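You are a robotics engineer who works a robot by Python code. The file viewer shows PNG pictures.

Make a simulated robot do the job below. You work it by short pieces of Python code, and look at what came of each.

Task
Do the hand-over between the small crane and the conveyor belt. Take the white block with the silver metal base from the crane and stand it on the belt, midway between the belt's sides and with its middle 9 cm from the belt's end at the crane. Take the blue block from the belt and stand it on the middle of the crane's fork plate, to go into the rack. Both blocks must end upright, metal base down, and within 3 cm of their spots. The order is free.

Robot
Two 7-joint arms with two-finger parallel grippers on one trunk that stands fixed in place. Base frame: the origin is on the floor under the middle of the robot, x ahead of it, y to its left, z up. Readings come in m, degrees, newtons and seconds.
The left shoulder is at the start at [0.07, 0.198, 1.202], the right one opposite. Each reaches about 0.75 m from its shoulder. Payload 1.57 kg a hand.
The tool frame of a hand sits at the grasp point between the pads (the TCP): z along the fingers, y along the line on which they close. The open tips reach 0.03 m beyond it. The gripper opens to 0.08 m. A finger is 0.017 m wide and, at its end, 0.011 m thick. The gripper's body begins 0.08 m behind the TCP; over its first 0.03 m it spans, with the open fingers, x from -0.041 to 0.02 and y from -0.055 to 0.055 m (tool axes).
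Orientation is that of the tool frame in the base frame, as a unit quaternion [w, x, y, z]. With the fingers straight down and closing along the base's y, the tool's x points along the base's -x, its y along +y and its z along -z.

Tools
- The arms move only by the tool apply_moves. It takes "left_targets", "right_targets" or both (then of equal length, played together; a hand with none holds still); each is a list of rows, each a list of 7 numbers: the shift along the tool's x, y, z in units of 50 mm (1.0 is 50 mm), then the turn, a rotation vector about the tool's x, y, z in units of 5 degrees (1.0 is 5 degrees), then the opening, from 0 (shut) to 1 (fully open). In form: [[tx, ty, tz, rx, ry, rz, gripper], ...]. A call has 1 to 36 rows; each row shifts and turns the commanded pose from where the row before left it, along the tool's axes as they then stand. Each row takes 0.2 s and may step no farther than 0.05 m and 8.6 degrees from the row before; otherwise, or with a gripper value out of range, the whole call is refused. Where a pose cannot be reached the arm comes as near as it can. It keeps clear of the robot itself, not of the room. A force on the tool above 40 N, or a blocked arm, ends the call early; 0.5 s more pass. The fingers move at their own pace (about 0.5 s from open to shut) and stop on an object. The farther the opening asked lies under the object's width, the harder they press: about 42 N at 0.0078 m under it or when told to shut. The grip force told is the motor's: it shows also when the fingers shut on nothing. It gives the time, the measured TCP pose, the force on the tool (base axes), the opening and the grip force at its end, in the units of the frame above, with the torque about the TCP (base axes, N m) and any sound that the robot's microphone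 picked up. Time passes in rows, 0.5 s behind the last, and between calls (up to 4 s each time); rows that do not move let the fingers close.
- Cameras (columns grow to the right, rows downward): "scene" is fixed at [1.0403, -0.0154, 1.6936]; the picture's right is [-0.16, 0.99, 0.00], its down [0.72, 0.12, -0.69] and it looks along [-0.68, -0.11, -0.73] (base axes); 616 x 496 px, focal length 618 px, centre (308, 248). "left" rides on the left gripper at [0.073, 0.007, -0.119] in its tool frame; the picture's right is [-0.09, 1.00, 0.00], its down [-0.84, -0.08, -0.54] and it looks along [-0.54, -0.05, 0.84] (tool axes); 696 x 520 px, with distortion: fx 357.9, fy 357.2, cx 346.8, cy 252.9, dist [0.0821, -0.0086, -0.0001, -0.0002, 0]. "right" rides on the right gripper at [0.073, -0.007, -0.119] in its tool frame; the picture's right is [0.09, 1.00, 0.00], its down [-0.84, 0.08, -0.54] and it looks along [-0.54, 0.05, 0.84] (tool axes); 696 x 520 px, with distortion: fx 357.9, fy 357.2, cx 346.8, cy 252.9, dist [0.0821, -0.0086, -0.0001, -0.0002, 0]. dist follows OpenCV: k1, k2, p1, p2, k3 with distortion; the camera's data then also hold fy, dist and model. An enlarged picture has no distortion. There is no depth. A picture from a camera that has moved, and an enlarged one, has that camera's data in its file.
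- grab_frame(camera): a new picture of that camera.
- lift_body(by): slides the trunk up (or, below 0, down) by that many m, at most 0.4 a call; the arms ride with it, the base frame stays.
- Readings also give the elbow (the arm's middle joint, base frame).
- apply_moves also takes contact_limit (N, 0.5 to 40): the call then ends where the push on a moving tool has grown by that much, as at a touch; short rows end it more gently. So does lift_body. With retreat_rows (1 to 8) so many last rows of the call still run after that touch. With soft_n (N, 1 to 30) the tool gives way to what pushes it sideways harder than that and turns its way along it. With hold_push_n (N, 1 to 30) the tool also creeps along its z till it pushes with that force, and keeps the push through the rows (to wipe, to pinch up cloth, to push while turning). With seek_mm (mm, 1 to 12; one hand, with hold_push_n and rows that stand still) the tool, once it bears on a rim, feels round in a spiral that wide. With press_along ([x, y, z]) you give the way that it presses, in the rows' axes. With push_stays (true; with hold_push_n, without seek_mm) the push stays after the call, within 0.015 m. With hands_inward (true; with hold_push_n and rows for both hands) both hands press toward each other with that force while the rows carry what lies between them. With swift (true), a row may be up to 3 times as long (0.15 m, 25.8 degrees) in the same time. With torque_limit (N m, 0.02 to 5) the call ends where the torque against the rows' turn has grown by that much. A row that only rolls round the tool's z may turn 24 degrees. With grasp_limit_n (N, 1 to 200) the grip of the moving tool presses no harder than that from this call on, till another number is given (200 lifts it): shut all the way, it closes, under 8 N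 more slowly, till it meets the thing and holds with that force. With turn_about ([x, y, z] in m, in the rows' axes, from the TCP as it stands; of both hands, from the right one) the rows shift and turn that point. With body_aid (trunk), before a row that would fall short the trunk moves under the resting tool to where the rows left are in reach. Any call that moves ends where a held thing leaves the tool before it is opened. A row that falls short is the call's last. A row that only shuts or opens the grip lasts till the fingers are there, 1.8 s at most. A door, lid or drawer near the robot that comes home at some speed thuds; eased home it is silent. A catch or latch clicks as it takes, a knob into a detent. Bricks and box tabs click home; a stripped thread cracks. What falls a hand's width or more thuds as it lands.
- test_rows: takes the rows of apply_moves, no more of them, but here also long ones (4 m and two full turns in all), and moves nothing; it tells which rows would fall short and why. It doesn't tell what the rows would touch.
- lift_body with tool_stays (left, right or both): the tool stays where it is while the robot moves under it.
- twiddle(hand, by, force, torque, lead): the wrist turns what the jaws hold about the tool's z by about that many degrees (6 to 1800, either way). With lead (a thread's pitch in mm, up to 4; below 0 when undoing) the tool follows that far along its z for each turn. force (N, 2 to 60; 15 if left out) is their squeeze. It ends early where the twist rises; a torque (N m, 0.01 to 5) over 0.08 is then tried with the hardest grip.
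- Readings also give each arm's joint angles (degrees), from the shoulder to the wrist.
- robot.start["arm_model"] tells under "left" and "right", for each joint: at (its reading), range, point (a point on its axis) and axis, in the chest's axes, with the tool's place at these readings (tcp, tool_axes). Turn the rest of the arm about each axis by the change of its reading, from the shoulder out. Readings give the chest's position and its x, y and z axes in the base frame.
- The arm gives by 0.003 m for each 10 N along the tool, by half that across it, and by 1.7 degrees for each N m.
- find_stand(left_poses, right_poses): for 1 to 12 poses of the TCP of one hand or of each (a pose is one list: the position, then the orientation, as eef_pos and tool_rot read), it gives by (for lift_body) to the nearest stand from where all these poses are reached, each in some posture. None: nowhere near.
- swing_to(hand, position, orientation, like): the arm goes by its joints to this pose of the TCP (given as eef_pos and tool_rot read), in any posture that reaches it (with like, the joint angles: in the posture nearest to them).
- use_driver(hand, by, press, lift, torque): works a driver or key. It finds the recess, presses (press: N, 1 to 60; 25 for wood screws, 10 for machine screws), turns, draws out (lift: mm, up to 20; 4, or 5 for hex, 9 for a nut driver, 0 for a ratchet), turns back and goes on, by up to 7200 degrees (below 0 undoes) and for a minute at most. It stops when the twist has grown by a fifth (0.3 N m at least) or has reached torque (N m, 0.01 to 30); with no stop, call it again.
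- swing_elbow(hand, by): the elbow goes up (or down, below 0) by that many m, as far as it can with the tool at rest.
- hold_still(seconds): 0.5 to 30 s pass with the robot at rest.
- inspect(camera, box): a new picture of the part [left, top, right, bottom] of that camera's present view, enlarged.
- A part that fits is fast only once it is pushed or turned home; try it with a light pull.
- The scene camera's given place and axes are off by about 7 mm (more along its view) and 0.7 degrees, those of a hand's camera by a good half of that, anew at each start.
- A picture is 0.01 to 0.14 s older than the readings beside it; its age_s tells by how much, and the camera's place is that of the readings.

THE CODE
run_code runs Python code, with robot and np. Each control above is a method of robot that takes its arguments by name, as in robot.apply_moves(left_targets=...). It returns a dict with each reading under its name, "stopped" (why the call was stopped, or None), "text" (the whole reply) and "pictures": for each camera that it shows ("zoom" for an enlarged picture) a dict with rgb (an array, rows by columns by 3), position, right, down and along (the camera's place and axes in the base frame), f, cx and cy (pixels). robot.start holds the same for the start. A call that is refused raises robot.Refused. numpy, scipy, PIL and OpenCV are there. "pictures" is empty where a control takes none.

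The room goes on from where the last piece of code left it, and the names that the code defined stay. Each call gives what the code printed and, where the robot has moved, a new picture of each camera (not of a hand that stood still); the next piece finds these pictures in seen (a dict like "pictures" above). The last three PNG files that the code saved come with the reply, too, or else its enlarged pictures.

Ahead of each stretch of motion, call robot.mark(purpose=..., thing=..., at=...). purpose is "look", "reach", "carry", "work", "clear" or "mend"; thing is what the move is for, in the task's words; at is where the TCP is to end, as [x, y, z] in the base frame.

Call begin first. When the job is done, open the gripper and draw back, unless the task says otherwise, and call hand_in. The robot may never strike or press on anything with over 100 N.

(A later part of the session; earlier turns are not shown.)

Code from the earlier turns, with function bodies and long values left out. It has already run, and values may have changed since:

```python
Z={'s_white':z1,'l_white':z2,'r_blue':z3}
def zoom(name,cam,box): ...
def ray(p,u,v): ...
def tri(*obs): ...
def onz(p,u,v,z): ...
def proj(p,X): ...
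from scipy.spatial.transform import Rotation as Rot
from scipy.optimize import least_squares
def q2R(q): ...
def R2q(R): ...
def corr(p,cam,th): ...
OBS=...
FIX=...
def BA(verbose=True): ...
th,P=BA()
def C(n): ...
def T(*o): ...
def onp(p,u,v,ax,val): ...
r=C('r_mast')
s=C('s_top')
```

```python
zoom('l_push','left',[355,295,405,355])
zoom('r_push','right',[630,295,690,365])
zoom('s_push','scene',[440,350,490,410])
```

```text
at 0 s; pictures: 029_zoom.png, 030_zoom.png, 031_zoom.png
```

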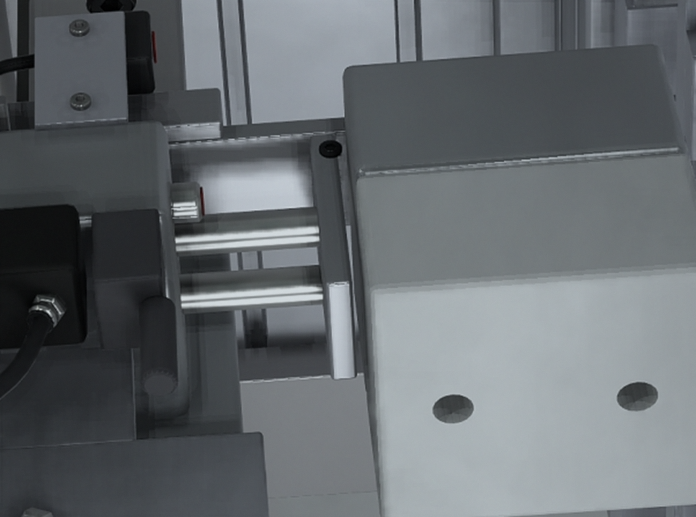

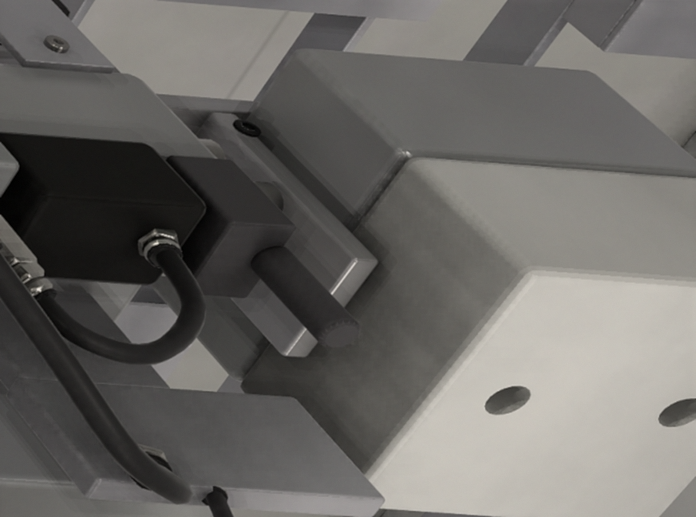

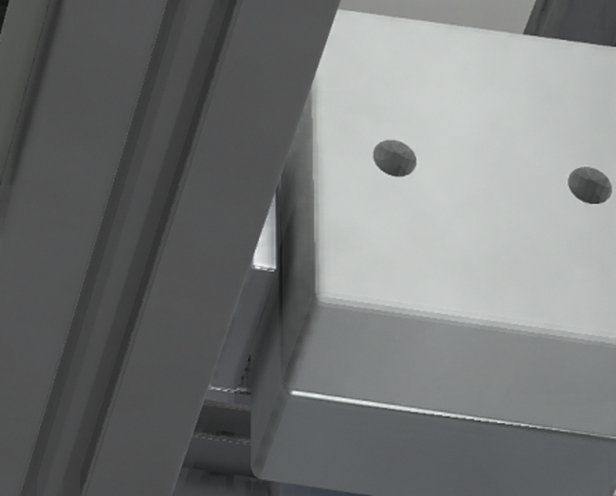

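```python
print('push top -x,-y',T(('l_push',328,283),('r_push',357,259)))
print('push top -x,+y',T(('l_push',350,282),('r_push',379,261)))
print('push top +x,-y',T(('l_push',333,379),('r_push',284,356)))
print('push top +x,+y',T(('l_push',356,377),('r_push',307,357),('s_push',276,269)))
print('push bottom -x,-y',T(('l_push',311,140),('r_push',212,114)))
print('bracket top corner -x',T(('l_push',263,433),('r_push',297,398)))
print('block top -x,-y',T(('l_push',373,289),('r_push',528,271)))
print('block dark',T(('l_push',160,210),('r_push',220,159)))
for z in (1.058,1.06,1.062):
  print('fork plate edges',z,[onz(C('l_push'),u,v,z) for u,v in [(222,138),(340,131),(242,380),(330,376)]])
zb0=0.848
print('belt edges r',[onz(C('r_end'),u,v,zb0) for u,v in [(72,161),(395,193),(517,205),(478,378),(351,370),(10,338)]])
print('belt edges l',[onz(C('l_end'),u,v,zb0) for u,v in [(62,224),(346,196),(425,189),(460,333),(386,341),(10,374)]])
print('belt end l', [onz(C('l_end'),u,v,0.836) for u,v in [(478,172),(507,318)]], 'r',[onz(C('r_end'),u,v,0.84) for u,v in [(519,205),(475,378)]])
print('plate tip',T(('l_end',470,160),('r_end',519,186)))
print('guide ends',T(('r_end',70,160),('l_end',60,221)),T(('r_end',43,350),('l_end',118,373)))
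```

```text
push top -x,-y (array([0.6342, 0.1006, 1.0928]), [0.0001, 0.0001])
push top -x,+y (array([0.6341, 0.1037, 1.0929]), [0.0001, 0.0001])
push top +x,-y (array([0.6538, 0.1004, 1.0928]), [0.0001, 0.0001])
push top +x,+y (array([0.6536, 0.1036, 1.093 ]), [0.0002, 0.0002, 0.0002])
push bottom -x,-y (array([0.6345, 0.1002, 1.0615]), [0.0002, 0.0002])
bracket top corner -x (array([0.6487, 0.0895, 1.107 ]), [0.0, 0.0])
block top -x,-y (array([0.6207, 0.1063, 1.1081]), [0.0001, 0.0001])
block dark (array([0.6223, 0.0772, 1.0874]), [0.0002, 0.0002])
fork plate edges 1.058 [array([0.6362, 0.0867, 1.058 ]), array([0.6365, 0.1049, 1.058 ]), array([0.689 , 0.0864, 1.058 ]), array([0.6895, 0.1008, 1.058 ])]
fork plate edges 1.06 [array([0.6344, 0.0867, 1.06  ]), array([0.6347, 0.1048, 1.06  ]), array([0.6869, 0.0865, 1.06  ]), array([0.6874, 0.1008, 1.06  ])]
fork plate edges 1.062 [array([0.6326, 0.0867, 1.062 ]), array([0.6329, 0.1048, 1.062 ]), array([0.6848, 0.0865, 1.062 ]), array([0.6853, 0.1007, 1.062 ])]
belt edges r [array([ 0.4585, -0.2152,  0.848 ]), array([ 0.4582, -0.1128,  0.848 ]), array([ 0.458 , -0.0737,  0.848 ]), array([ 0.5121, -0.0714,  0.848 ]), array([ 0.5134, -0.1143,  0.848 ]), array([ 0.5138, -0.2286,  0.848 ])]
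belt edges l [array([ 0.4582, -0.2194,  0.848 ]), array([ 0.4581, -0.1124,  0.848 ]), array([ 0.4584, -0.083 ,  0.848 ]), array([ 0.5137, -0.0832,  0.848 ]), array([ 0.5141, -0.1123,  0.848 ]), array([ 0.5134, -0.2615,  0.848 ])]
belt end l [array([ 0.4572, -0.0656,  0.836 ]), array([ 0.5137, -0.0672,  0.836 ])] r [array([ 0.4591, -0.0703,  0.84  ]), array([ 0.5141, -0.0697,  0.84  ])]
plate tip (array([ 0.4543, -0.0689,  0.8307]), [0.0004, 0.0004])
guide ends (array([ 0.4565, -0.2164,  0.8539]), [0.0009, 0.0009]) (array([ 0.5157, -0.2175,  0.8517]), [0.0, 0.0])
at 0 s; pictures: none, as the robot has not moved
```

```python
from scipy.interpolate import PchipInterpolator, CubicSpline
from scipy.spatial.transform import Slerp
R0=q2R([0,0,1,0])
def ori(pitch,yaw): return Rot.from_euler('z',yaw,degrees=True).as_matrix()@Rot.from_euler('y',-pitch,degrees=True).as_matrix()@R0
state=dict(robot.start)
def upd(r):
    for k,v in r.items():
        if k!='pictures': state[k]=v
    return r
def pose(h): return np.array(state[h+'_eef_pos'],float),q2R(state[h+'_tool_rot'])
def to_rows(p,R,poses):
    out=[]
    for q,Q,g in poses:
        out.append([*(R.T@(q-p)/0.05),*(np.degrees(Rot.from_matrix(R.T@Q).as_rotvec())/5),float(np.clip(g,0,1))]);p,R=q,Q
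    return [[float(a) for a in r] for r in out]
def path(wps,n,ease=True):
    # wps: list of (pos,R,grip), first is the start
    Pp=np.array([w[0] for w in wps],float);Rr=Rot.from_matrix([w[1] for w in wps]);G=[w[2] for w in wps]
    d=np.linalg.norm(np.diff(Pp,axis=0),axis=1); a=np.array([(Rr[i].inv()*Rr[i+1]).magnitude() for i in range(len(wps)-1)])
    s=np.r_[0,np.cumsum(np.maximum(np.maximum(d,a*0.3),1e-4))];s/=s[-1]
    t=np.arange(1,n+1)/n
    if ease: t=0.35*t+0.65*(0.5-0.5*np.cos(np.pi*t))
    t=np.clip(t,0,1)
    f=PchipInterpolator(s,Pp);sl=Slerp(s,Rr)
    return [(f(x),sl(x).as_matrix(),np.interp(x,s,G)) for x in t]
AM=robot.start['arm_model']
def fk(h,q):
    m=AM[h];Rm=np.eye(3);t=np.zeros(3);pts=[]
    for a,p,q0,qi in zip(m['axis'],m['point'],m['at'],q):
        p=np.array(p);pts.append(Rm@p+t)
        Ri=Rot.from_rotvec(np.array(a)/np.linalg.norm(a)*np.radians(qi-q0)).as_matrix()
        t=t+Rm@(p-Ri@p);Rm=Rm@Ri
    c=np.array(state['chest position'])
    return Rm@np.array(m['tcp'])+t+c,Rm@np.array(m['tool_axes']).T,np.array(pts)+c
def ik(h,q,p,R):
    rg=np.array(AM[h]['range']);q=np.clip(np.array(q,float),rg[:,0]+.01,rg[:,1]-.01)
    def f(x):
        a,b,_=fk(h,x);return np.r_[(a-p)*1000,Rot.from_matrix(b.T@R).as_rotvec()*300,(x-q)*0.02]
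    s=least_squares(f,q,bounds=(rg[:,0],rg[:,1]));return s.x,np.linalg.norm(s.fun[:6])
def sim(h,poses,q=None,every=3):
    q=np.array(state[h+'_joint angles']) if q is None else q
    for i,(p,R,g) in enumerate(poses):
        q,e=ik(h,q,p,R)
        if i%every==0 or i==len(poses)-1:
            pts=fk(h,q)[2];print(i,np.round(p,3),np.round(q),'err',round(e,1),'elbow',np.round(pts[3],3),'wrist',np.round(pts[5],3))
    return q
PIT=60
Rc=ori(PIT,5);Rb=ori(PIT,0)
tipW=np.array([0.6335,0.1295-0.0003,1.0985])
gW=tipW-0.03*Rc[:,2]
preW=gW-0.075*Rc[:,2]+[0,-0.004,0]
print(gW,preW)
p,R=pose('left')
pl=path([(p,R,1),((p+preW)/2+[0,-0.008,0.0],ori(32,3),0.75),(preW,Rc,0.75)],12)
pl2=path([(preW,Rc,.75),(gW,Rc,.75)],4)
beltW=np.array([0.486,-0.159,0.848])
gB=beltW+[0.6335-0.644,0,1.0985-1.060]-0.03*Rb[:,2]
pl3=path([(gW,Rc,0),(gW+[-0.09,-0.01,0.03],Rc,0),(np.array([0.46,-0.03,1.06]),Rb,0),(gB+[0,0,0.05],Rb,0),(gB,Rb,0)],18)
sim('left',pl+pl2+pl3)
print(robot.test_rows(left_targets=to_rows(p,R,pl+pl2+pl3))['text'])
p,R=pose('right')
gBlue=np.array([0.483,-0.4295,0.848])+[0.6335-0.644,0,1.0985-1.060]-0.03*Rb[:,2]
pr=path([(p,R,1),(gBlue-0.08*Rb[:,2],Rb,1),(gBlue,Rb,1)],16)
pr2=path([(gBlue,Rb,0),(gBlue+[0,0.02,0.08],Rb,0),(np.array([0.47,-0.1,1.1]),Rb,0),(preW,Rc,0),(gW,Rc,0)],20)
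sim('right',pr+pr2)
print(robot.test_rows(right_targets=to_rows(p,R,pr+pr2))['text'])
```

```text
[0.6076181  0.12693563 1.1135    ] [0.54291336 0.1172747  1.151     ]
0 [0.387 0.086 1.294] [ 139.   28. -102.   70.  -54.  113. -135.] err 0.0 elbow [0.228 0.292 1.372] wrist [0.379 0.085 1.504]
3 [0.422 0.088 1.262] [ 139.   34. -103.   83.  -65.   99. -131.] err 0.0 elbow [0.22  0.315 1.364] wrist [0.362 0.086 1.463]
6 [0.475 0.096 1.213] [ 138.   40. -107.   99.  -84.   80. -120.] err 0.0 elbow [0.216 0.339 1.349] wrist [0.35  0.088 1.382]
9 [0.524 0.111 1.168] [ 134.   42. -114.  110. -109.   68. -104.] err 0.0 elbow [0.222 0.348 1.333] wrist [0.355 0.097 1.292]
12 [0.555 0.119 1.144] [ 130.   41. -117.  109. -122.   64.  -97.] err 0.0 elbow [0.234 0.344 1.323] wrist [0.374 0.103 1.249]
15 [0.608 0.127 1.114] [ 123.   37. -119.   97. -125.   56.  -98.] err 0.0 elbow [0.258 0.328 1.305] wrist [0.426 0.111 1.219]
18 [0.552 0.124 1.136] [ 130.   42. -118.  111. -123.   64.  -96.] err 0.0 elbow [0.233 0.348 1.32 ] wrist [0.371 0.108 1.241]
21 [0.498 0.098 1.136] [ 133.   41. -115.  122. -122.   71.  -88.] err 0.0 elbow [0.228 0.344 1.331] wrist [0.316 0.086 1.241]
24 [ 0.464 -0.006  1.076] [ 122.   16. -111.  117. -127.   80.  -70.] err 0.0 elbow [0.285 0.242 1.324] wrist [ 0.282 -0.008  1.181]
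27 [ 0.453 -0.108  1.013] [ 109.   -9. -111.   95. -131.   84.  -66.] err 0.0 elbow [0.302 0.133 1.272] wrist [ 0.271 -0.108  1.119]
30 [ 0.45  -0.159  0.952] [  98.  -23. -116.   77. -136.   81.  -65.] err 0.0 elbow [0.29  0.078 1.22 ] wrist [ 0.268 -0.159  1.057]
33 [ 0.45  -0.159  0.902] [  86.  -23. -117.   72. -146.   82.  -66.] err 0.0 elbow [0.289 0.077 1.172] wrist [ 0.268 -0.159  1.007]
every row is in reach
0 [ 0.448 -0.261  1.254] [ -24.  139.   49.   86.  133. -101.   33.] err 0.0 elbow [ 0.17  -0.346  1.379] wrist [ 0.441 -0.261  1.463]
3 [ 0.414 -0.317  1.177] [ -9. 108.  38. 119. 112. -94.  39.] err 0.0 elbow [ 0.107 -0.43   1.291] wrist [ 0.366 -0.316  1.382]
6 [ 0.387 -0.381  1.078] [-23.  58.  47. 140.  70. -98.  24.] err 0.0 elbow [ 0.043 -0.421  1.086] wrist [ 0.282 -0.381  1.26 ]
9 [ 0.378 -0.422  0.988] [-36.  27.  44. 140.  51. -68.  -3.] err 0.0 elbow [-0.039 -0.331  1.017] wrist [ 0.22  -0.422  1.127]
12 [ 0.387 -0.43   0.928] [-36.  16.  38. 131.  52. -48. -21.] err 0.0 elbow [-0.051 -0.285  0.998] wrist [ 0.205 -0.429  1.033]
15 [ 0.447 -0.43   0.902] [-23.  20.  28. 118.  45. -46. -19.] err 0.0 elbow [ 0.002 -0.296  0.979] wrist [ 0.265 -0.429  1.006]
18 [ 0.447 -0.416  0.968] [-22.  22.  31. 129.  41. -56.  -9.] err 0.0 elbow [ 0.006 -0.305  0.982] wrist [ 0.265 -0.416  1.073]
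21 [ 0.449 -0.353  1.026] [-19.  22.  23. 142.  29. -66.   5.] err 0.0 elbow [ 0.021 -0.302  0.977] wrist [ 0.267 -0.353  1.131]
24 [ 0.459 -0.207  1.073] [  2. -23. -10. 144. -20. -86. -13.] err 1.6 elbow [ 0.105 -0.097  0.973] wrist [ 0.279 -0.207  1.178]
27 [ 0.477 -0.052  1.113] [ 10. -23. -38. 126. -42. -89.  13.] err 0.0 elbow [ 0.129 -0.085  0.984] wrist [ 0.295 -0.055  1.218]
30 [0.517 0.088 1.146] [ 38. -23. -50.  96. -29. -95.  40.] err 0.0 elbow [ 0.221 -0.082  1.037] wrist [0.336 0.076 1.251]
33 [0.571 0.124 1.138] [ 50. -23. -50.  77. -19. -86.  48.] err 0.0 elbow [ 0.252 -0.082  1.072] wrist [0.39  0.108 1.243]
35 [0.608 0.127 1.114] [ 53. -23. -49.  67. -18. -77.  51.] err 0.0 elbow [ 0.259 -0.083  1.082] wrist [0.426 0.111 1.219]
right hand would fall short: row 23, 24, 25, 26, 27, 28, 29, 30, 31, 32, 33, 34, 35, 36 (row 23: the arm would meet the robot's body; short by 0.008 m and 0.0 degrees; another posture of the arm reaches the last pose; with body_aid the robot looks for a place from which the rows are in reach)
at 0 s; pictures: scene
```

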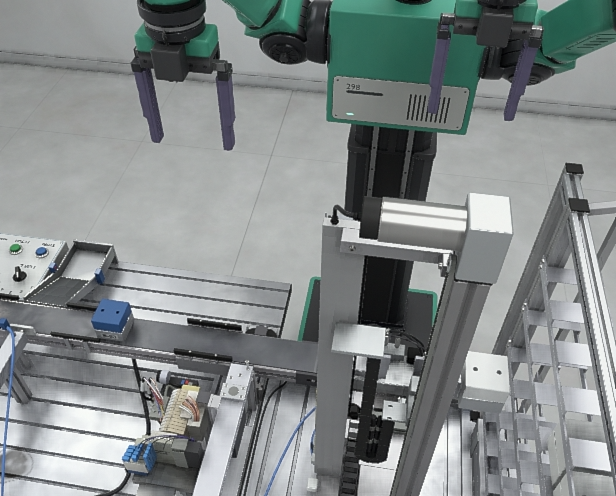

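```python
pL,RL=pose('left');pR,RR=pose('right')
park=(np.array([0.33,0.33,1.08]),ori(15,0),1)
def test_right(wps):
    L=[park]*len(wps)
    return robot.test_rows(left_targets=to_rows(pL,RL,L),right_targets=to_rows(pR,RR,wps))['text']
for name,first in [('a',[(np.array([0.46,-0.40,1.15]),ori(30,0),1),(gBlue+[-0.035,0,0.06],Rb,1)]),('b',[(np.array([0.50,-0.40,1.18]),ori(35,0),1),(gBlue+[-0.0,0,0.08],Rb,1)])]:
    w=first+[(gBlue,Rb,1),(gBlue+[0.005,0.005,0.05],Rb,0),(np.array([0.52,-0.30,1.01]),Rb,0),(np.array([0.535,-0.15,1.06]),Rb,0),(np.array([0.52,0.0,1.12]),Rc,0),(preW,Rc,0),(gW,Rc,0)]
    print(name,test_right(w))
    sim('right',path([(pR,RR,1)]+w,40,False),every=4)
```

```text
a every row is in reach
0 [ 0.458 -0.282  1.254] [ -24.  137.   48.   86.  130. -100.   30.] err 0.0 elbow [ 0.167 -0.353  1.374] wrist [ 0.441 -0.282  1.463]
4 [ 0.46  -0.382  1.181] [-11. 103.  36. 110. 100. -88.  28.] err 0.0 elbow [ 0.106 -0.439  1.266] wrist [ 0.377 -0.382  1.374]
8 [ 0.444 -0.417  1.083] [-22.  60.  42. 130.  64. -81.  18.] err 0.0 elbow [ 0.049 -0.424  1.091] wrist [ 0.305 -0.417  1.241]
12 [ 0.412 -0.429  0.965] [-37.  27.  37. 132.  49. -48.  -7.] err 0.0 elbow [-0.041 -0.326  1.014] wrist [ 0.231 -0.429  1.072]
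16 [ 0.451 -0.425  0.947] [-27.  28.  28. 124.  43. -47.  -6.] err 0.0 elbow [-0.005 -0.328  0.999] wrist [ 0.269 -0.425  1.052]
20 [ 0.506 -0.34   0.997] [-11.  27.  10. 129.  22. -59.  11.] err 0.0 elbow [ 0.057 -0.317  0.979] wrist [ 0.324 -0.34   1.102]
24 [ 0.53  -0.229  1.034] [  5.  20. -12. 130.   1. -72.  23.] err 0.0 elbow [ 0.118 -0.278  0.967] wrist [ 0.348 -0.229  1.139]
28 [ 0.533 -0.116  1.073] [ 19.   8. -32. 125. -14. -85.  30.] err 0.0 elbow [ 0.172 -0.221  0.972] wrist [ 0.351 -0.12   1.178]
32 [ 0.52  -0.007  1.118] [ 30.  -5. -45. 116. -20. -94.  35.] err 0.0 elbow [ 0.213 -0.157  0.998] wrist [ 0.339 -0.022  1.223]
36 [0.539 0.112 1.15 ] [ 46. -23. -51.  87. -22. -92.  45.] err 0.0 elbow [ 0.242 -0.083  1.059] wrist [0.358 0.097 1.255]
39 [0.608 0.127 1.114] [ 53. -23. -49.  67. -17. -77.  51.] err 0.0 elbow [ 0.259 -0.083  1.082] wrist [0.426 0.111 1.219]
b every row is in reach
0 [ 0.469 -0.284  1.259] [ -26.  139.   49.   82.  129. -100.   29.] err 0.0 elbow [ 0.174 -0.347  1.375] wrist [ 0.448 -0.283  1.468]
4 [ 0.498 -0.387  1.201] [-16. 110.  38. 103. 102. -79.  25.] err 0.0 elbow [ 0.119 -0.428  1.291] wrist [ 0.398 -0.387  1.385]
8 [ 0.48  -0.418  1.108] [-21.  69.  39. 125.  66. -72.  21.] err 0.0 elbow [ 0.065 -0.439  1.126] wrist [ 0.331 -0.418  1.256]
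12 [ 0.447 -0.429  0.984] [-35.  38.  33. 129.  46. -45.   4.] err 0.0 elbow [-0.018 -0.365  1.033] wrist [ 0.265 -0.429  1.09 ]
16 [ 0.45  -0.427  0.938] [-33.  35.  27. 123.  42. -38.   0.] err 0.0 elbow [-0.018 -0.351  1.021] wrist [ 0.268 -0.427  1.043]
20 [ 0.502 -0.347  0.995] [-15.  35.  10. 129.  23. -54.  18.] err 0.0 elbow [ 0.044 -0.347  0.999] wrist [ 0.32  -0.347  1.1  ]
24 [ 0.53  -0.234  1.033] [  4.  28. -14. 130.   4. -70.  30.] err 0.0 elbow [ 0.114 -0.31   0.98 ] wrist [ 0.348 -0.234  1.138]
28 [ 0.533 -0.12   1.072] [ 21.  15. -34. 126. -10. -85.  36.] err 0.0 elbow [ 0.178 -0.249  0.979] wrist [ 0.352 -0.123  1.177]
32 [ 0.52  -0.01   1.117] [ 34.   0. -47. 117. -16. -95.  40.] err 0.0 elbow [ 0.225 -0.179  1.003] wrist [ 0.339 -0.024  1.222]
36 [0.538 0.112 1.15 ] [ 49. -19. -54.  89. -17. -94.  49.] err 0.0 elbow [ 0.254 -0.096  1.064] wrist [0.357 0.096 1.255]
39 [0.608 0.127 1.114] [ 55. -20. -52.  67. -14. -78.  53.] err 0.0 elbow [ 0.266 -0.091  1.085] wrist [0.426 0.111 1.219]
at 0 s; pictures: scene
```

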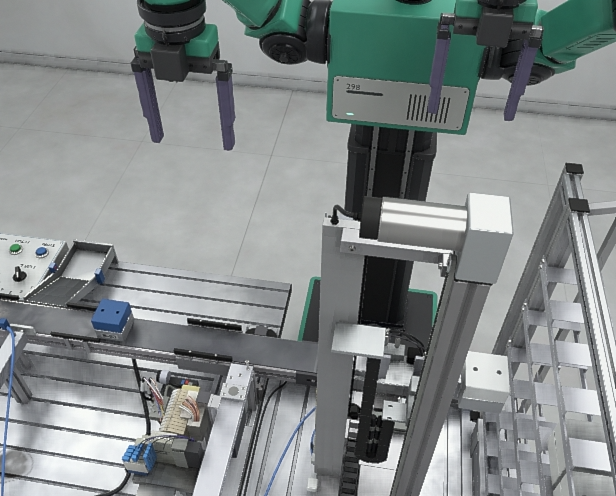

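```python
def show(r):
    print({k:(np.round(v,4).tolist() if not isinstance(v,(str,type(None))) else v) for k,v in r.items() if k not in('pictures','text','chest axes','arm_model')})
preW=gW-0.065*Rc[:,2]+[0,-0.002,0]
p,R=pose('left')
pl=path([(p,R,1),((p+preW)/2+[0,-0.006,0.0],ori(32,3),0.75),(preW,Rc,0.75)],12)
rows=to_rows(p,R,pl)
print(np.round(np.abs(rows).max(0),2))
robot.mark(purpose='reach',thing='white block',at=preW.tolist())
r=upd(robot.apply_moves(left_targets=rows));print(r['text']);print(preW,R2q(Rc))
```

```text
[0.25 0.08 0.51 0.07 1.36 0.12 0.98]
clock: 3.5
left_eef_pos: [0.5504, 0.1203, 1.1457]
left_tool_rot: [0.5, -0.036, 0.865, 0.022]
left_ft_force: [-0.2, -0.1, 0.7]
left_torque: [0.0, 0.01, 0.01]
left_grip_width: 0.06
left_grasp_force: 0.1
left_joint angles: [134.1, 40.9, -120.1, 111.2, -120.5, 62.8, -95.1]
left_elbow: [0.2277, 0.3438, 1.3356]
right_eef_pos: [0.4562, -0.2498, 1.2686]
right_tool_rot: [-0.001, 0.001, 1.0, -0.001]
right_ft_force: [0.3, 0.3, -0.5]
right_torque: [0.0, 0.02, -0.01]
right_grip_width: 0.0798
right_grasp_force: 0.0
right_joint angles: [-26.9, 144.4, 51.5, 78.8, 135.4, -105.2, 32.1]
right_elbow: [0.1866, -0.3241, 1.3846]
left joints allow a turn about the tool's z of: [90.0, -310.0]
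trunk travel left (down, up): [-0.775, 0.165]
chest position: [0.0032, -0.0009, 1.1997]
chest axes: [[1.0, 0.0, -0.0026], [0.0, 1.0, 0.0002], [0.0026, -0.0002, 1.0]]
[0.55154066 0.12002949 1.146     ] [np.float64(0.4995241107909289), np.float64(-0.03777549755589495), np.float64(0.8652011394955538), np.float64(0.021809693682668)]
at 4 s; pictures: scene, left
```

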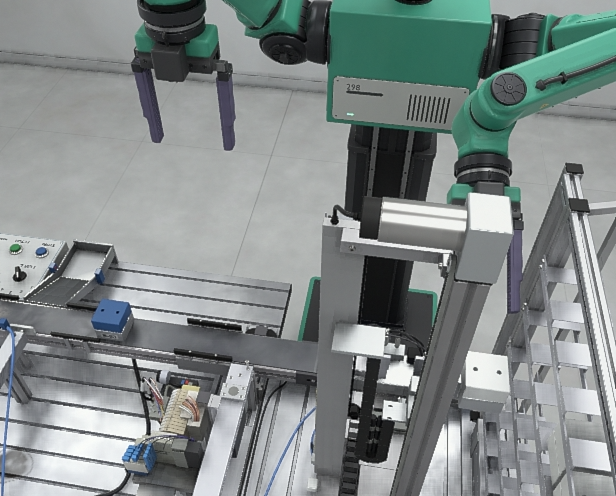

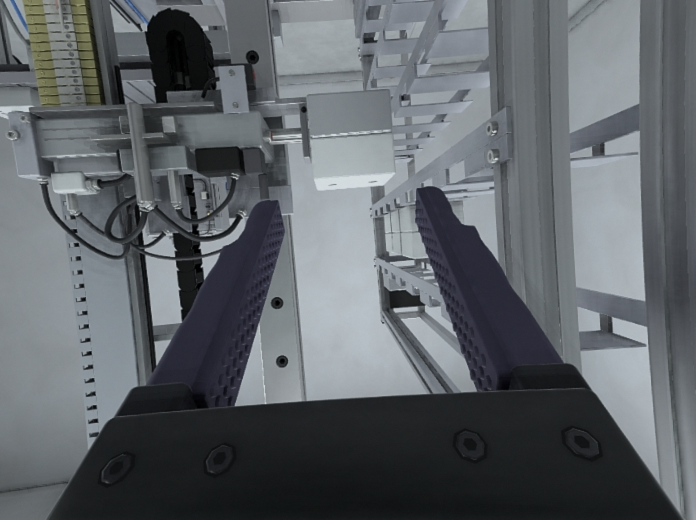

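```python
Z['l1']=seen['left']
zoom('l1_w','left',[250,75,450,225])
zoom('l1_t','left',[230,170,490,330])
zoom('s1_w','scene',[450,260,560,400])
for k in ('wh1','wh2'): print(proj(C('l1_w'),P[k]))
for X in [(0.620,0.106,1.1085),(0.620,0.153,1.1085),(0.620,0.106,1.060),(0.620,0.153,1.060),(0.6342,0.1006,1.0928),(0.6334,0.1029,1.0649),(0.6206,0.0659,1.0481),(0.6204,0.066,1.0652)]: print(X,proj(C('l1_w'),X))
```

```text
[281.51871871 372.96606567]
[421.75558215 362.35038768]
(0.62, 0.106, 1.1085) [217.37742063 352.14814209]
(0.62, 0.153, 1.1085) [500.33606437 330.24646486]
(0.62, 0.106, 1.06) [191.26503525  52.53341349]
(0.62, 0.153, 1.06) [477.67578056  32.81792926]
(0.6342, 0.1006, 1.0928) [183.22840869 277.59978203]
(0.6334, 0.1029, 1.0649) [181.80185212 113.45659303]
(0.6206, 0.0659, 1.0481) [-63.05464946  -3.77941556]
(0.6204, 0.066, 1.0652) [-52.39014457 103.1218458 ]
at 4 s; pictures: 040_zoom.png, 041_zoom.png, 042_zoom.png
```

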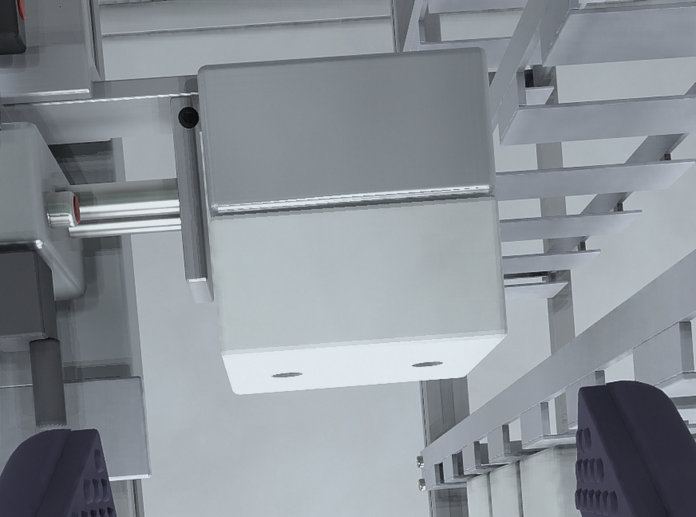

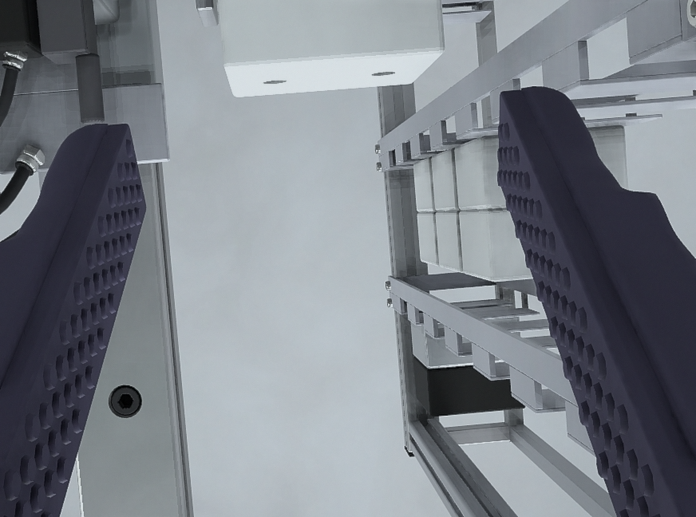

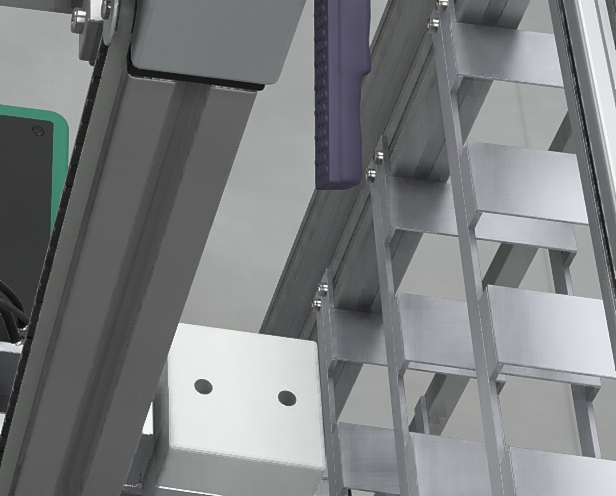

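```python
OBS['wh1'].append(('l1_w',287,375));OBS['wh2'].append(('l1_w',427,364))
OBS['pscrew']=[('l_push',330,150),('r_push',247,128),('l1_w',188,117)]
OBS['ptop']=[('l_push',328,283),('r_push',357,259),('l1_w',188,280)]
OBS['brk']=[('l_fork',225,476),('r_white',514,379),('l1_w',150,476)]
p,R=pose('left')
for u,v,t in [(128,125,(0.007,-0.03,0.03)),(146,207,(-0.007,-0.03,0.03)),(501,92,(0.007,0.03,0.03)),(498,180,(-0.007,0.03,0.03))]:
    X=p+R@np.array(t);print(proj(C('l1_t'),X),(u,v));FIX.append(('l1_t',u,v,X))
print('scene tip',proj(C('s1_w'),p+R@np.array([-0.007,0.03,0.03])))
th,P=BA()
print('corners',T(('l1_w',222,353),('l_push',373,289),('r_push',528,271)),T(('l1_w',506,331),('l_fork',559,263)))
print('bottom',T(('l1_w',199,66),('l_fork',282,116)),T(('l1_w',485,48),('l_fork',515,99)))
print('fork plate front edge',[onp(C('l1_w'),u,v,0,0.634) for u,v in [(100,82),(100,100),(190,76),(190,94)]])
print('rack bar',[onp(C('l1_w'),u,v,1,0.177) for u,v in [(696,280),(696,312),(560,366),(560,385)]])
```

```text
[133.0453891  123.94320919] (128, 125)
[148.45420426 197.12172269] (146, 207)
[493.18672178  92.66181788] (501, 92)
[492.54050999 168.5361897 ] (498, 180)
scene tip [327.79678569 183.04044232]
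[[  0.82  -1.46 -15.87   0.1    0.36  -0.24]
 [ -0.73  -0.96   2.43  -0.45   0.14  -0.18]
 [  1.91  -0.31   7.5   -0.27   0.15  -0.6 ]]
wh1 [0.644  0.1171 1.1097]
wh2 [0.6439 0.1429 1.1096]
bh1 [ 0.488  -0.4383  0.9004]
bh2 [ 0.4878 -0.4124  0.9004]
pn [ 0.4616 -0.1119  0.85  ]
pf [ 0.5178 -0.1123  0.8491]
sc1 [ 0.4564 -0.0838  0.8352]
sc2 [ 0.4752 -0.0474  0.8181]
sc3 [ 0.4881 -0.0106  0.82  ]
bolt [ 0.5519 -0.18    0.8925]
sens1 [0.6212 0.0666 1.0491]
sens2 [0.6209 0.0667 1.0661]
pscrew [0.634  0.1035 1.0661]
ptop [0.6344 0.1012 1.0935]
brk [0.6507 0.0903 1.1258]
[ 0.1  0.2  0.   0.4  0.3 -0.2 -0.2 -0.1 -0.1 -0.2 -0.2  0.2 -0.3 -0.3
  0.4  0.2  0.1  0.  -0.   0.2 -0.1 -0.  -0.  -0.1 -0.  -0.1  0.1  0.1
 -0.  -0.1  0.   0.1  0.3  0.3 -0.4 -0.3 -0.2  0.4 -0.  -0.2  0.1  0.3
  0.   0.3 -0.1 -0.3  0.   0.  -0.  -0.  -0.5  0.3  0.2 -0.3  0.5 -0.4
 -0.  -0.2  0.   0.2 -0.  -0.1  0.   0.1  0.2  0.4  0.4  0.3 -0.3 -0.3
  0.2  0.6  0.4 -0.  -0.3 -0.3  0.4 -1.2 -0.7  0.1  0.1  0.6  0.  -0.2
 -0.2  0.3 -0.8 -0.5  0.8  0.  -0.2 -0.3 -0.1  0.3  1.9  0.8  0.5 -3.2
 -1.3  2.7 -0.5 -3.1]
corners (array([0.6208, 0.1068, 1.1086]), [0.0001, 0.0002, 0.0002]) (array([0.6201, 0.1534, 1.1084]), [0.0002, 0.0002])
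bottom (array([0.6204, 0.1067, 1.0629]), [0.0, 0.0]) (array([0.6199, 0.1529, 1.0631]), [0.0, 0.0])
fork plate front edge [array([0.634 , 0.0892, 1.0594]), array([0.634 , 0.0889, 1.0624]), array([0.634 , 0.1045, 1.0593]), array([0.634 , 0.1043, 1.0623])]
rack bar [array([0.5964, 0.177 , 1.1067]), array([0.5972, 0.177 , 1.1112]), array([0.6868, 0.177 , 1.1062]), array([0.688 , 0.177 , 1.1102])]
at 4 s; pictures: none, as the robot has not moved
```

```python
tipW=np.array([0.6318,0.1298,1.0980])
gW=tipW-0.03*Rc[:,2]
p,R=pose('left')
rows=to_rows(p,R,path([(p,R,0.75),(gW,Rc,0.75)],7))
robot.mark(purpose='reach',thing='white block',at=gW.tolist())
r=upd(robot.apply_moves(left_targets=rows,contact_limit=5));print(r['text']);print(gW)
zoom('l2_w','left',[230,120,490,320])
zoom('s2_w','scene',[450,310,540,410])
```

```text
clock: 6.6
left_eef_pos: [0.6061, 0.1266, 1.1145]
left_tool_rot: [0.499, -0.04, 0.865, 0.024]
left_ft_force: [-0.6, -0.2, 0.1]
left_torque: [0.01, 0.0, 0.04]
left_grip_width: 0.06
left_grasp_force: 0.1
left_joint angles: [125.3, 35.8, -121.3, 97.9, -124.4, 55.7, -96.6]
left_elbow: [0.2553, 0.3241, 1.3138]
right_eef_pos: [0.4564, -0.2491, 1.2693]
right_tool_rot: [-0.001, 0.001, 1.0, -0.001]
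right_ft_force: [0.5, -0.3, -0.5]
right_torque: [0.02, -0.03, -0.01]
right_grip_width: 0.0798
right_grasp_force: 0.2
right_joint angles: [-26.8, 144.4, 51.5, 78.9, 135.4, -105.2, 32.1]
right_elbow: [0.1866, -0.3241, 1.3846]
left joints allow a turn about the tool's z of: [90.0, -310.0]
trunk travel left (down, up): [-0.775, 0.165]
chest position: [0.0027, -0.0016, 1.201]
chest axes: [[1.0, 0.0, -0.003], [0.0, 1.0, 0.0004], [0.003, -0.0004, 1.0]]
[0.6059181  0.12753563 1.113     ]
at 7 s; pictures: scene, left, 044_zoom.png, 045_zoom.png
```

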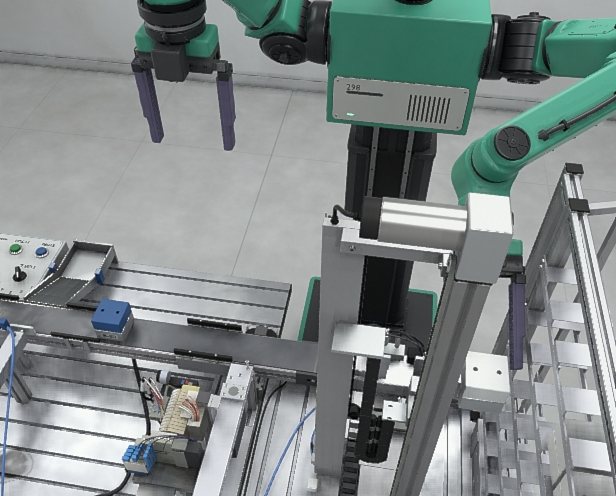

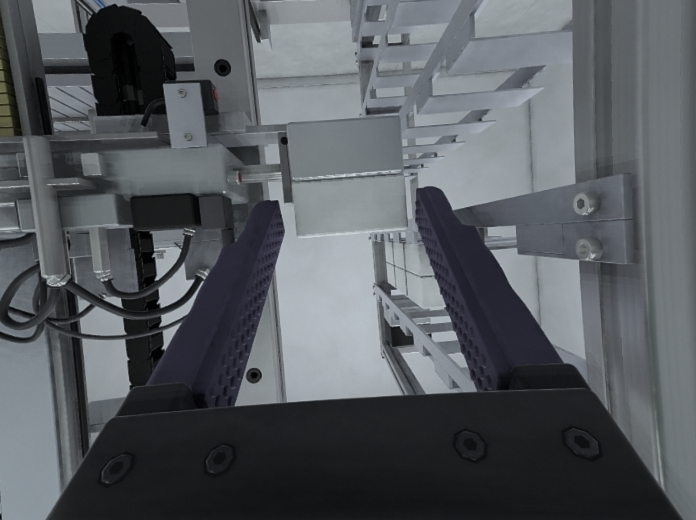

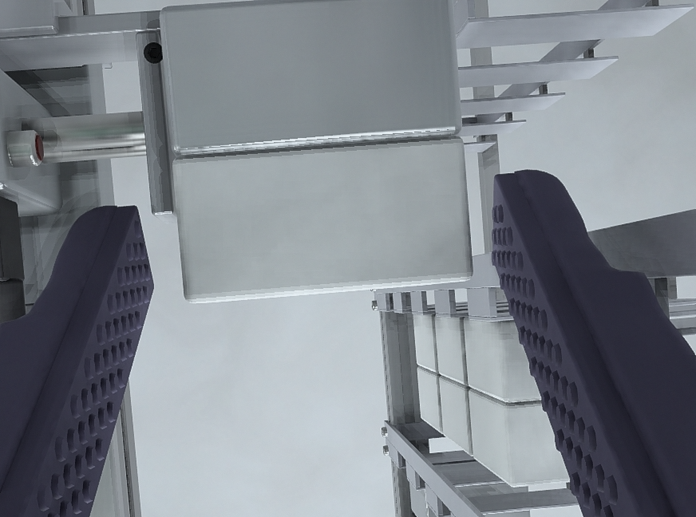

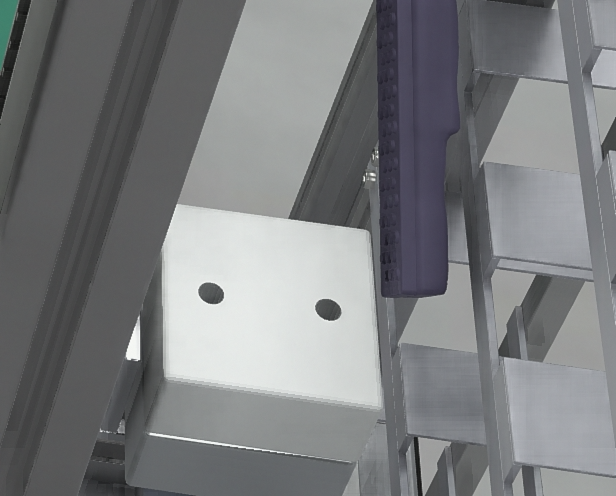

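```python
print('tip upper corner +y finger',T(('s2_w',383,296),('l2_w',493,262)))
print('block top -x,+y',T(('s2_w',371,229),('l2_w',472,276)))
p,R=pose('left')
for t in [(0.0085,-0.03,0.03),(-0.0085,-0.03,0.03),(0.0085,0.03,0.03),(-0.0085,0.03,0.03)]:
    X=p+R@np.array(t);print(np.round(X,4),proj(C('l2_w'),X),proj(C('s2_w'),X))
print(proj(C('l2_w'),P['ptop']),proj(C('l2_w'),P['pscrew']))
```

```text
tip upper corner +y finger (array([0.6347, 0.1584, 1.1057]), [0.0019, 0.0019])
block top -x,+y (array([0.62  , 0.1535, 1.1088]), [0.0005, 0.0005])
[0.6305 0.0988 1.0921] [134.58739954 204.30864592] [116.03249507 274.53125611]
[0.639  0.0996 1.1068] [153.05250589 291.0295736 ] [131.22900957 270.83535943]
[0.6249 0.1585 1.0922] [491.59169162 175.04450716] [374.54246781 289.93678615]
[0.6334 0.1593 1.1069] [490.07155417 264.98800143] [395.89370294 286.59125249]
[152.72300388 213.76008609] [151.93499789  52.0088186 ]
at 7 s; pictures: none, as the robot has not moved
```

```python
p,R=pose('left')
q=p+[0,0.0009,-0.0025]
rows=to_rows(p,R,[(q,R,0.75),(q,R,0.70),(q,R,0.0),(q,R,0.0)])
robot.mark(purpose='reach',thing='white block',at=q.tolist())
r=upd(robot.apply_moves(left_targets=rows));print(r['text'])
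zoom('l3_w','left',[230,100,490,300])
zoom('s3_w','scene',[450,320,540,420])
```

```text
clock: 8.2
left_eef_pos: [0.6057, 0.1286, 1.1123]
left_tool_rot: [0.498, -0.041, 0.866, 0.02]
left_ft_force: [0.0, -0.4, -0.7]
left_mean force: [0.03, -0.28, -0.08]
left_torque: [0.03, 0.0, 0.01]
left_grip_width: 0.0486
left_grasp_force: 42.1
left_joint angles: [125.2, 36.4, -121.4, 98.3, -124.6, 55.3, -96.5]
left_elbow: [0.2521, 0.3291, 1.3132]
right_eef_pos: [0.4561, -0.249, 1.2695]
right_tool_rot: [-0.001, 0.001, 1.0, -0.001]
right_ft_force: [-0.3, 0.0, 0.1]
right_mean force: [0.0, -0.02, 0.03]
right_torque: [0.03, 0.02, -0.01]
right_grip_width: 0.0798
right_grasp_force: 0.1
right_joint angles: [-26.8, 144.4, 51.5, 78.9, 135.4, -105.2, 32.1]
right_elbow: [0.1866, -0.3241, 1.3846]
left joints allow a turn about the tool's z of: [90.0, -310.0]
trunk travel left (down, up): [-0.775, 0.165]
chest position: [0.0024, -0.0015, 1.2011]
chest axes: [[1.0, 0.0, -0.0028], [0.0, 1.0, 0.0003], [0.0028, -0.0003, 1.0]]
at 8 s; pictures: scene, left, 048_zoom.png, 049_zoom.png
```

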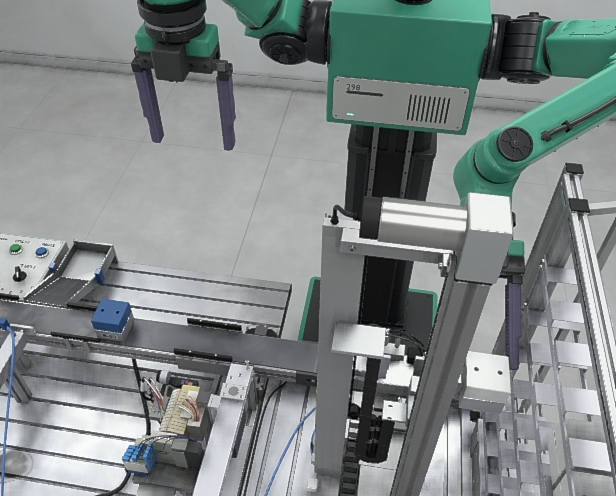

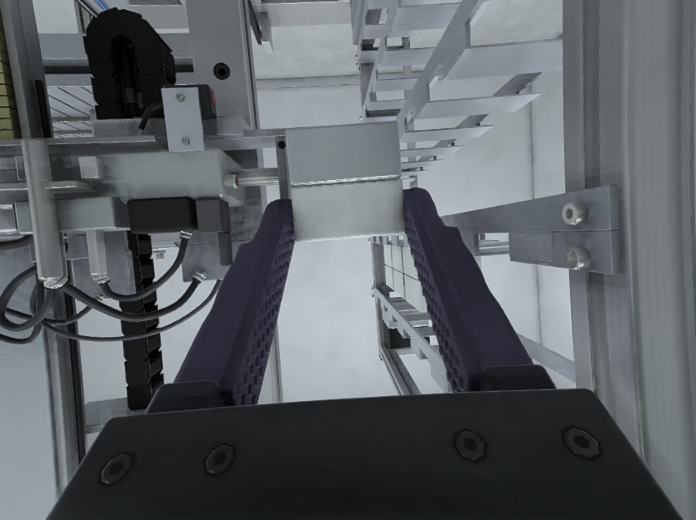

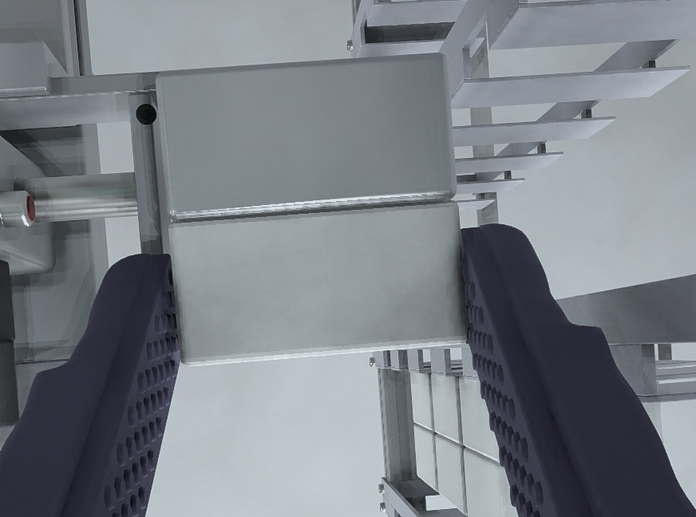

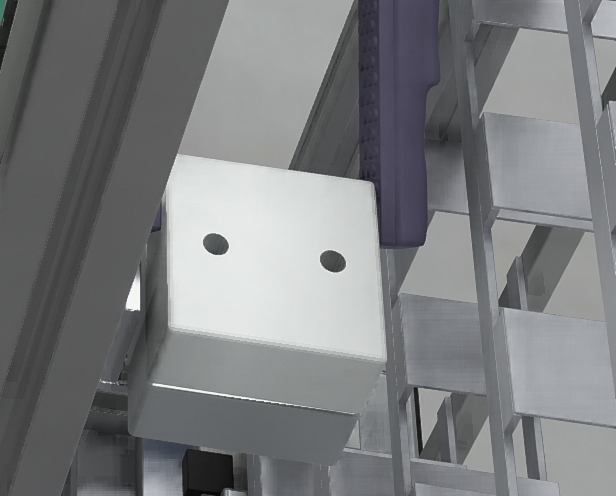

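```python
p,R=pose('left');graspW=(p.copy(),R.copy())
q=p+[-0.001,0,0.010]
rows=to_rows(p,R,path([(p,R,0),(q,R,0)],3)+[(q,R,0)]*2)
robot.mark(purpose='carry',thing='white block',at=q.tolist())
r=upd(robot.apply_moves(left_targets=rows));print(r['text'])
zoom('l4_w','left',[230,70,490,270])
zoom('s4_w','scene',[450,320,540,420])
```

```text
clock: 9.6
left_eef_pos: [0.6047, 0.1278, 1.1222]
left_tool_rot: [0.499, -0.042, 0.866, 0.021]
left_ft_force: [-0.1, -0.1, -2.5]
left_mean force: [-0.14, -0.21, -2.18]
left_torque: [0.02, 0.11, 0.0]
left_grip_width: 0.0486
left_grasp_force: 42.4
left_joint angles: [126.3, 36.8, -120.9, 98.5, -123.3, 55.9, -97.8]
left_elbow: [0.2515, 0.3294, 1.3172]
right_eef_pos: [0.4564, -0.2488, 1.2694]
right_tool_rot: [-0.001, 0.001, 1.0, -0.001]
right_ft_force: [0.9, -0.1, 0.3]
right_mean force: [0.06, 0.07, 0.02]
right_torque: [0.03, 0.04, -0.04]
right_grip_width: 0.0798
right_grasp_force: 0.1
right_joint angles: [-26.8, 144.4, 51.5, 78.9, 135.5, -105.2, 32.1]
right_elbow: [0.1866, -0.3241, 1.3846]
left joints allow a turn about the tool's z of: [80.0, -310.0]
trunk travel left (down, up): [-0.775, 0.165]
chest position: [0.0028, -0.0013, 1.201]
chest axes: [[1.0, 0.0, -0.0031], [0.0, 1.0, 0.0001], [0.0031, -0.0001, 1.0]]
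at 10 s; pictures: scene, left, 052_zoom.png, 053_zoom.png
```

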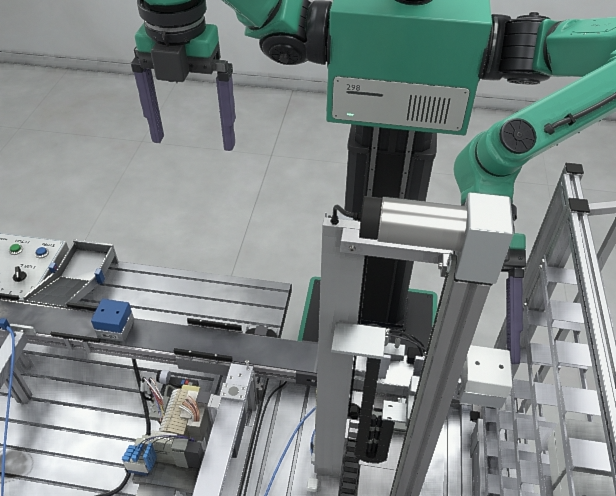

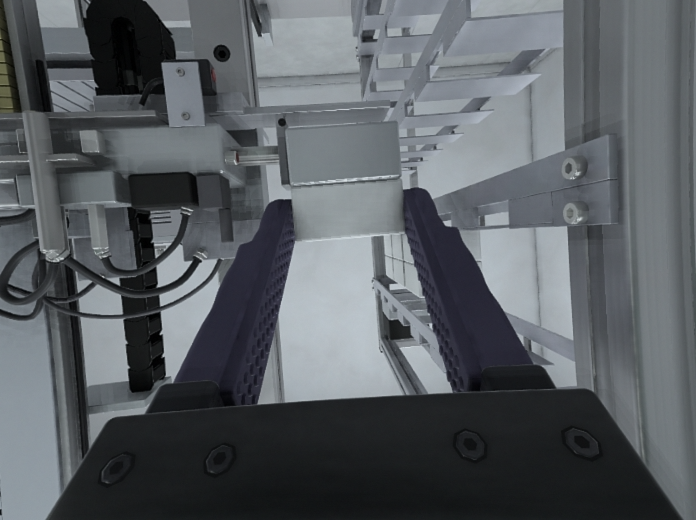

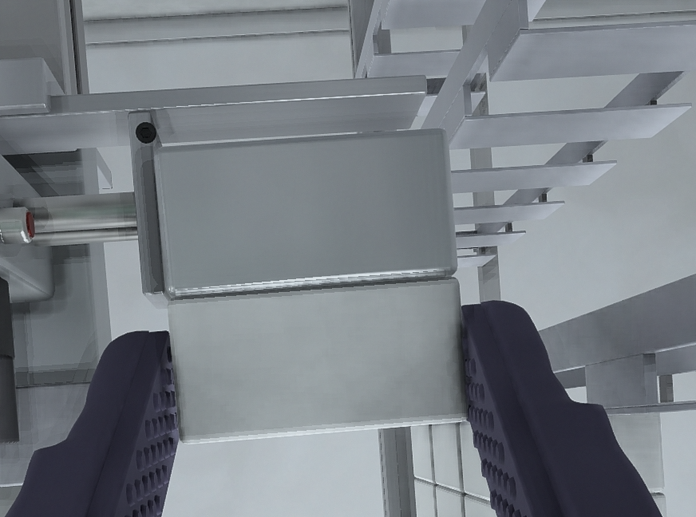

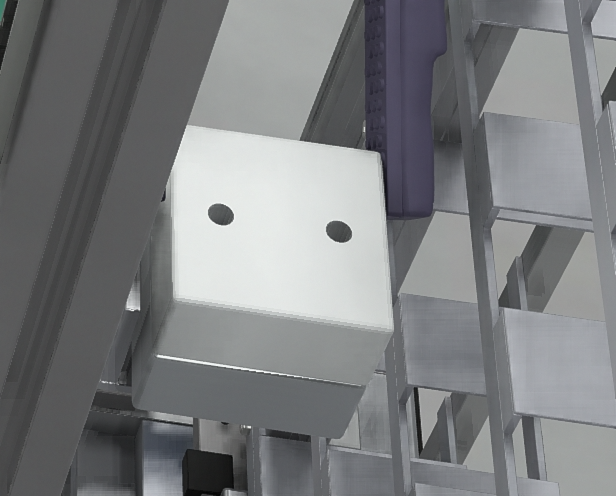

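```python
p,R=pose('left')
a=T(('l4_w',180,440),('s4_w',186,127));b=T(('l4_w',468,419),('s4_w',382,152));print(a,b)
zt=(a[0][2]+b[0][2])/2
h1=onz(C('s4_w'),221,214,zt);h2=onz(C('s4_w'),339,232,zt);print(h1,h2,np.degrees(np.arctan2(-(h2-h1)[0],(h2-h1)[1])))
print([onz(C('s4_w'),u,v,zt) for u,v in [(174,300),(393,331)]])
print('fork end',[onp(C('l4_w'),u,v,0,0.634) for u,v in [(425,76),(426,92),(50,96),(50,111)]])
print('fork far',[onz(C('l4_w'),u,v,1.0625) for u,v in [(412,128),(20,156)]])
cW=(h1+h2)/2; botW=np.array([cW[0],cW[1],1.0628+p[2]-graspW[0][2]])
offW=R.T@(botW-p);print(botW,offW)
Rb2=Rot.from_euler('z',-5.0,degrees=True).as_matrix()@R
spot=np.array([0.487,-0.159,0.849])
gB=spot-Rb2@offW;print(gB)
wp=[(p,R,0),(p+[-0.04,-0.004,0.008],R,0),(np.array([0.515,0.105,1.125]),R,0),(np.array([0.465,-0.02,1.06]),Rb2,0),(gB+[0,0.02,0.075],Rb2,0),(gB+[0,0,0.025],Rb2,0)]
pl=path(wp,22)
for x in pl: print(np.round(x[0],3))
rows=to_rows(p,R,pl)
print(robot.test_rows(left_targets=rows+to_rows(*pl[-1][:2],[(gB-[0,0,0.005],Rb2,0)]))['text'])
```

```text
(array([0.62  , 0.1089, 1.1196]), [0.0009, 0.0009]) (array([0.6192, 0.1544, 1.1194]), [0.0003, 0.0003])
[0.6424 0.1172 1.1195] [0.6429 0.1432 1.1195] -1.1017061152064982
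[array([0.6667, 0.1063, 1.1195]), array([0.6667, 0.1535, 1.1195])]
fork end [array([0.634 , 0.154 , 1.0597]), array([0.634 , 0.154 , 1.0624]), array([0.634 , 0.0893, 1.0595]), array([0.634 , 0.0891, 1.062 ])]
fork far [array([0.6539, 0.1546, 1.0625]), array([0.6571, 0.0779, 1.0625])]
[0.64265 0.1302  1.0727 ] [ 0.02375566 -0.00088833  0.05771561]
[ 0.44898524 -0.15808331  0.8985    ]
[0.596 0.128 1.125]
[0.585 0.127 1.128]
[0.571 0.125 1.13 ]
[0.554 0.122 1.13 ]
[0.534 0.115 1.128]
[0.516 0.106 1.125]
[0.504 0.093 1.12 ]
[0.493 0.074 1.112]
[0.484 0.051 1.1  ]
[0.475 0.025 1.086]
[ 4.690e-01 -1.000e-03  1.071e+00]
[ 0.464 -0.025  1.057]
[ 0.46  -0.049  1.043]
[ 0.456 -0.073  1.029]
[ 0.453 -0.095  1.015]
[ 0.45  -0.114  1.   ]
[ 0.449 -0.129  0.986]
[ 0.449 -0.139  0.972]
[ 0.449 -0.147  0.957]
[ 0.449 -0.152  0.944]
[ 0.449 -0.156  0.932]
[ 0.449 -0.158  0.924]
every row is in reach
at 10 s; pictures: scene
```

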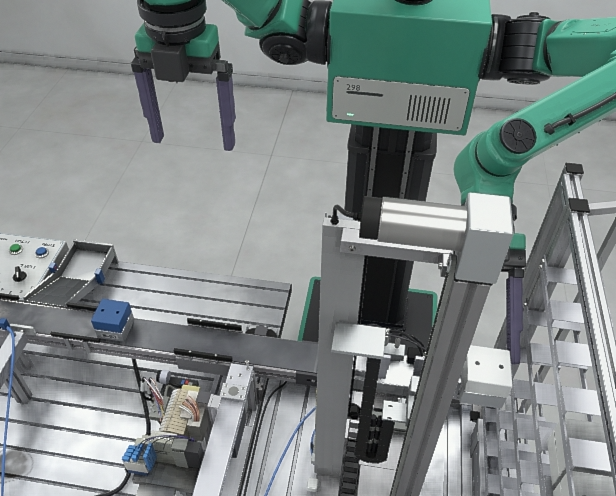

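```python
p,R=pose('left')
gB=spot-R@offW;print(gB)
wp=[(p,R,0),(p+[-0.04,-0.002,0.008],R,0),(np.array([0.515,0.108,1.125]),R,0),(np.array([0.465,-0.02,1.06]),R,0),(gB+[0,0.02,0.075],R,0),(gB+[0,0,0.025],R,0)]
pl=path(wp,24)
rows=to_rows(p,R,pl)
t=robot.test_rows(left_targets=rows+to_rows(*pl[-1][:2],[(gB-[0,0,0.005],R,0)]))['text'];print(t)
if t.startswith('every row'):
    robot.mark(purpose='carry',thing='white block',at=gB.tolist())
    r=upd(robot.apply_moves(left_targets=rows));print(r['text'])
    zoom('l5_w','left',[230,50,490,250])
    zoom('s5_w','scene',[220,290,340,400])
    zoom('r5_w','right',[360,50,510,170])
```

```text
[ 0.44905 -0.1614   0.8985 ]
every row is in reach
clock: 15.5
left_eef_pos: [0.4472, -0.1598, 0.9218]
left_tool_rot: [0.498, -0.038, 0.866, 0.02]
left_ft_force: [0.4, -1.1, -2.8]
left_torque: [0.04, 0.05, 0.01]
left_grip_width: 0.0486
left_grasp_force: 41.7
left_joint angles: [84.6, -23.4, -111.6, 70.8, -147.0, 88.1, -67.6]
left_elbow: [0.2871, 0.0776, 1.1718]
right_eef_pos: [0.4564, -0.2502, 1.2677]
right_tool_rot: [-0.001, 0.001, 1.0, 0.0]
right_ft_force: [0.3, -0.8, 0.1]
right_torque: [0.04, 0.02, 0.02]
right_grip_width: 0.0798
right_grasp_force: 0.1
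right_joint angles: [-26.9, 144.3, 51.6, 79.2, 135.3, -105.1, 32.4]
right_elbow: [0.1816, -0.3275, 1.3856]
left joints allow a turn about the tool's z of: [0.0, -250.0]
trunk travel left (down, up): [-0.775, 0.165]
chest position: [0.0041, -0.0024, 1.2031]
chest axes: [[1.0, 0.0, -0.0027], [0.0, 1.0, 0.0016], [0.0027, -0.0016, 1.0]]
at 15 s; pictures: scene, left, 059_zoom.png, 060_zoom.png, 061_zoom.png
```

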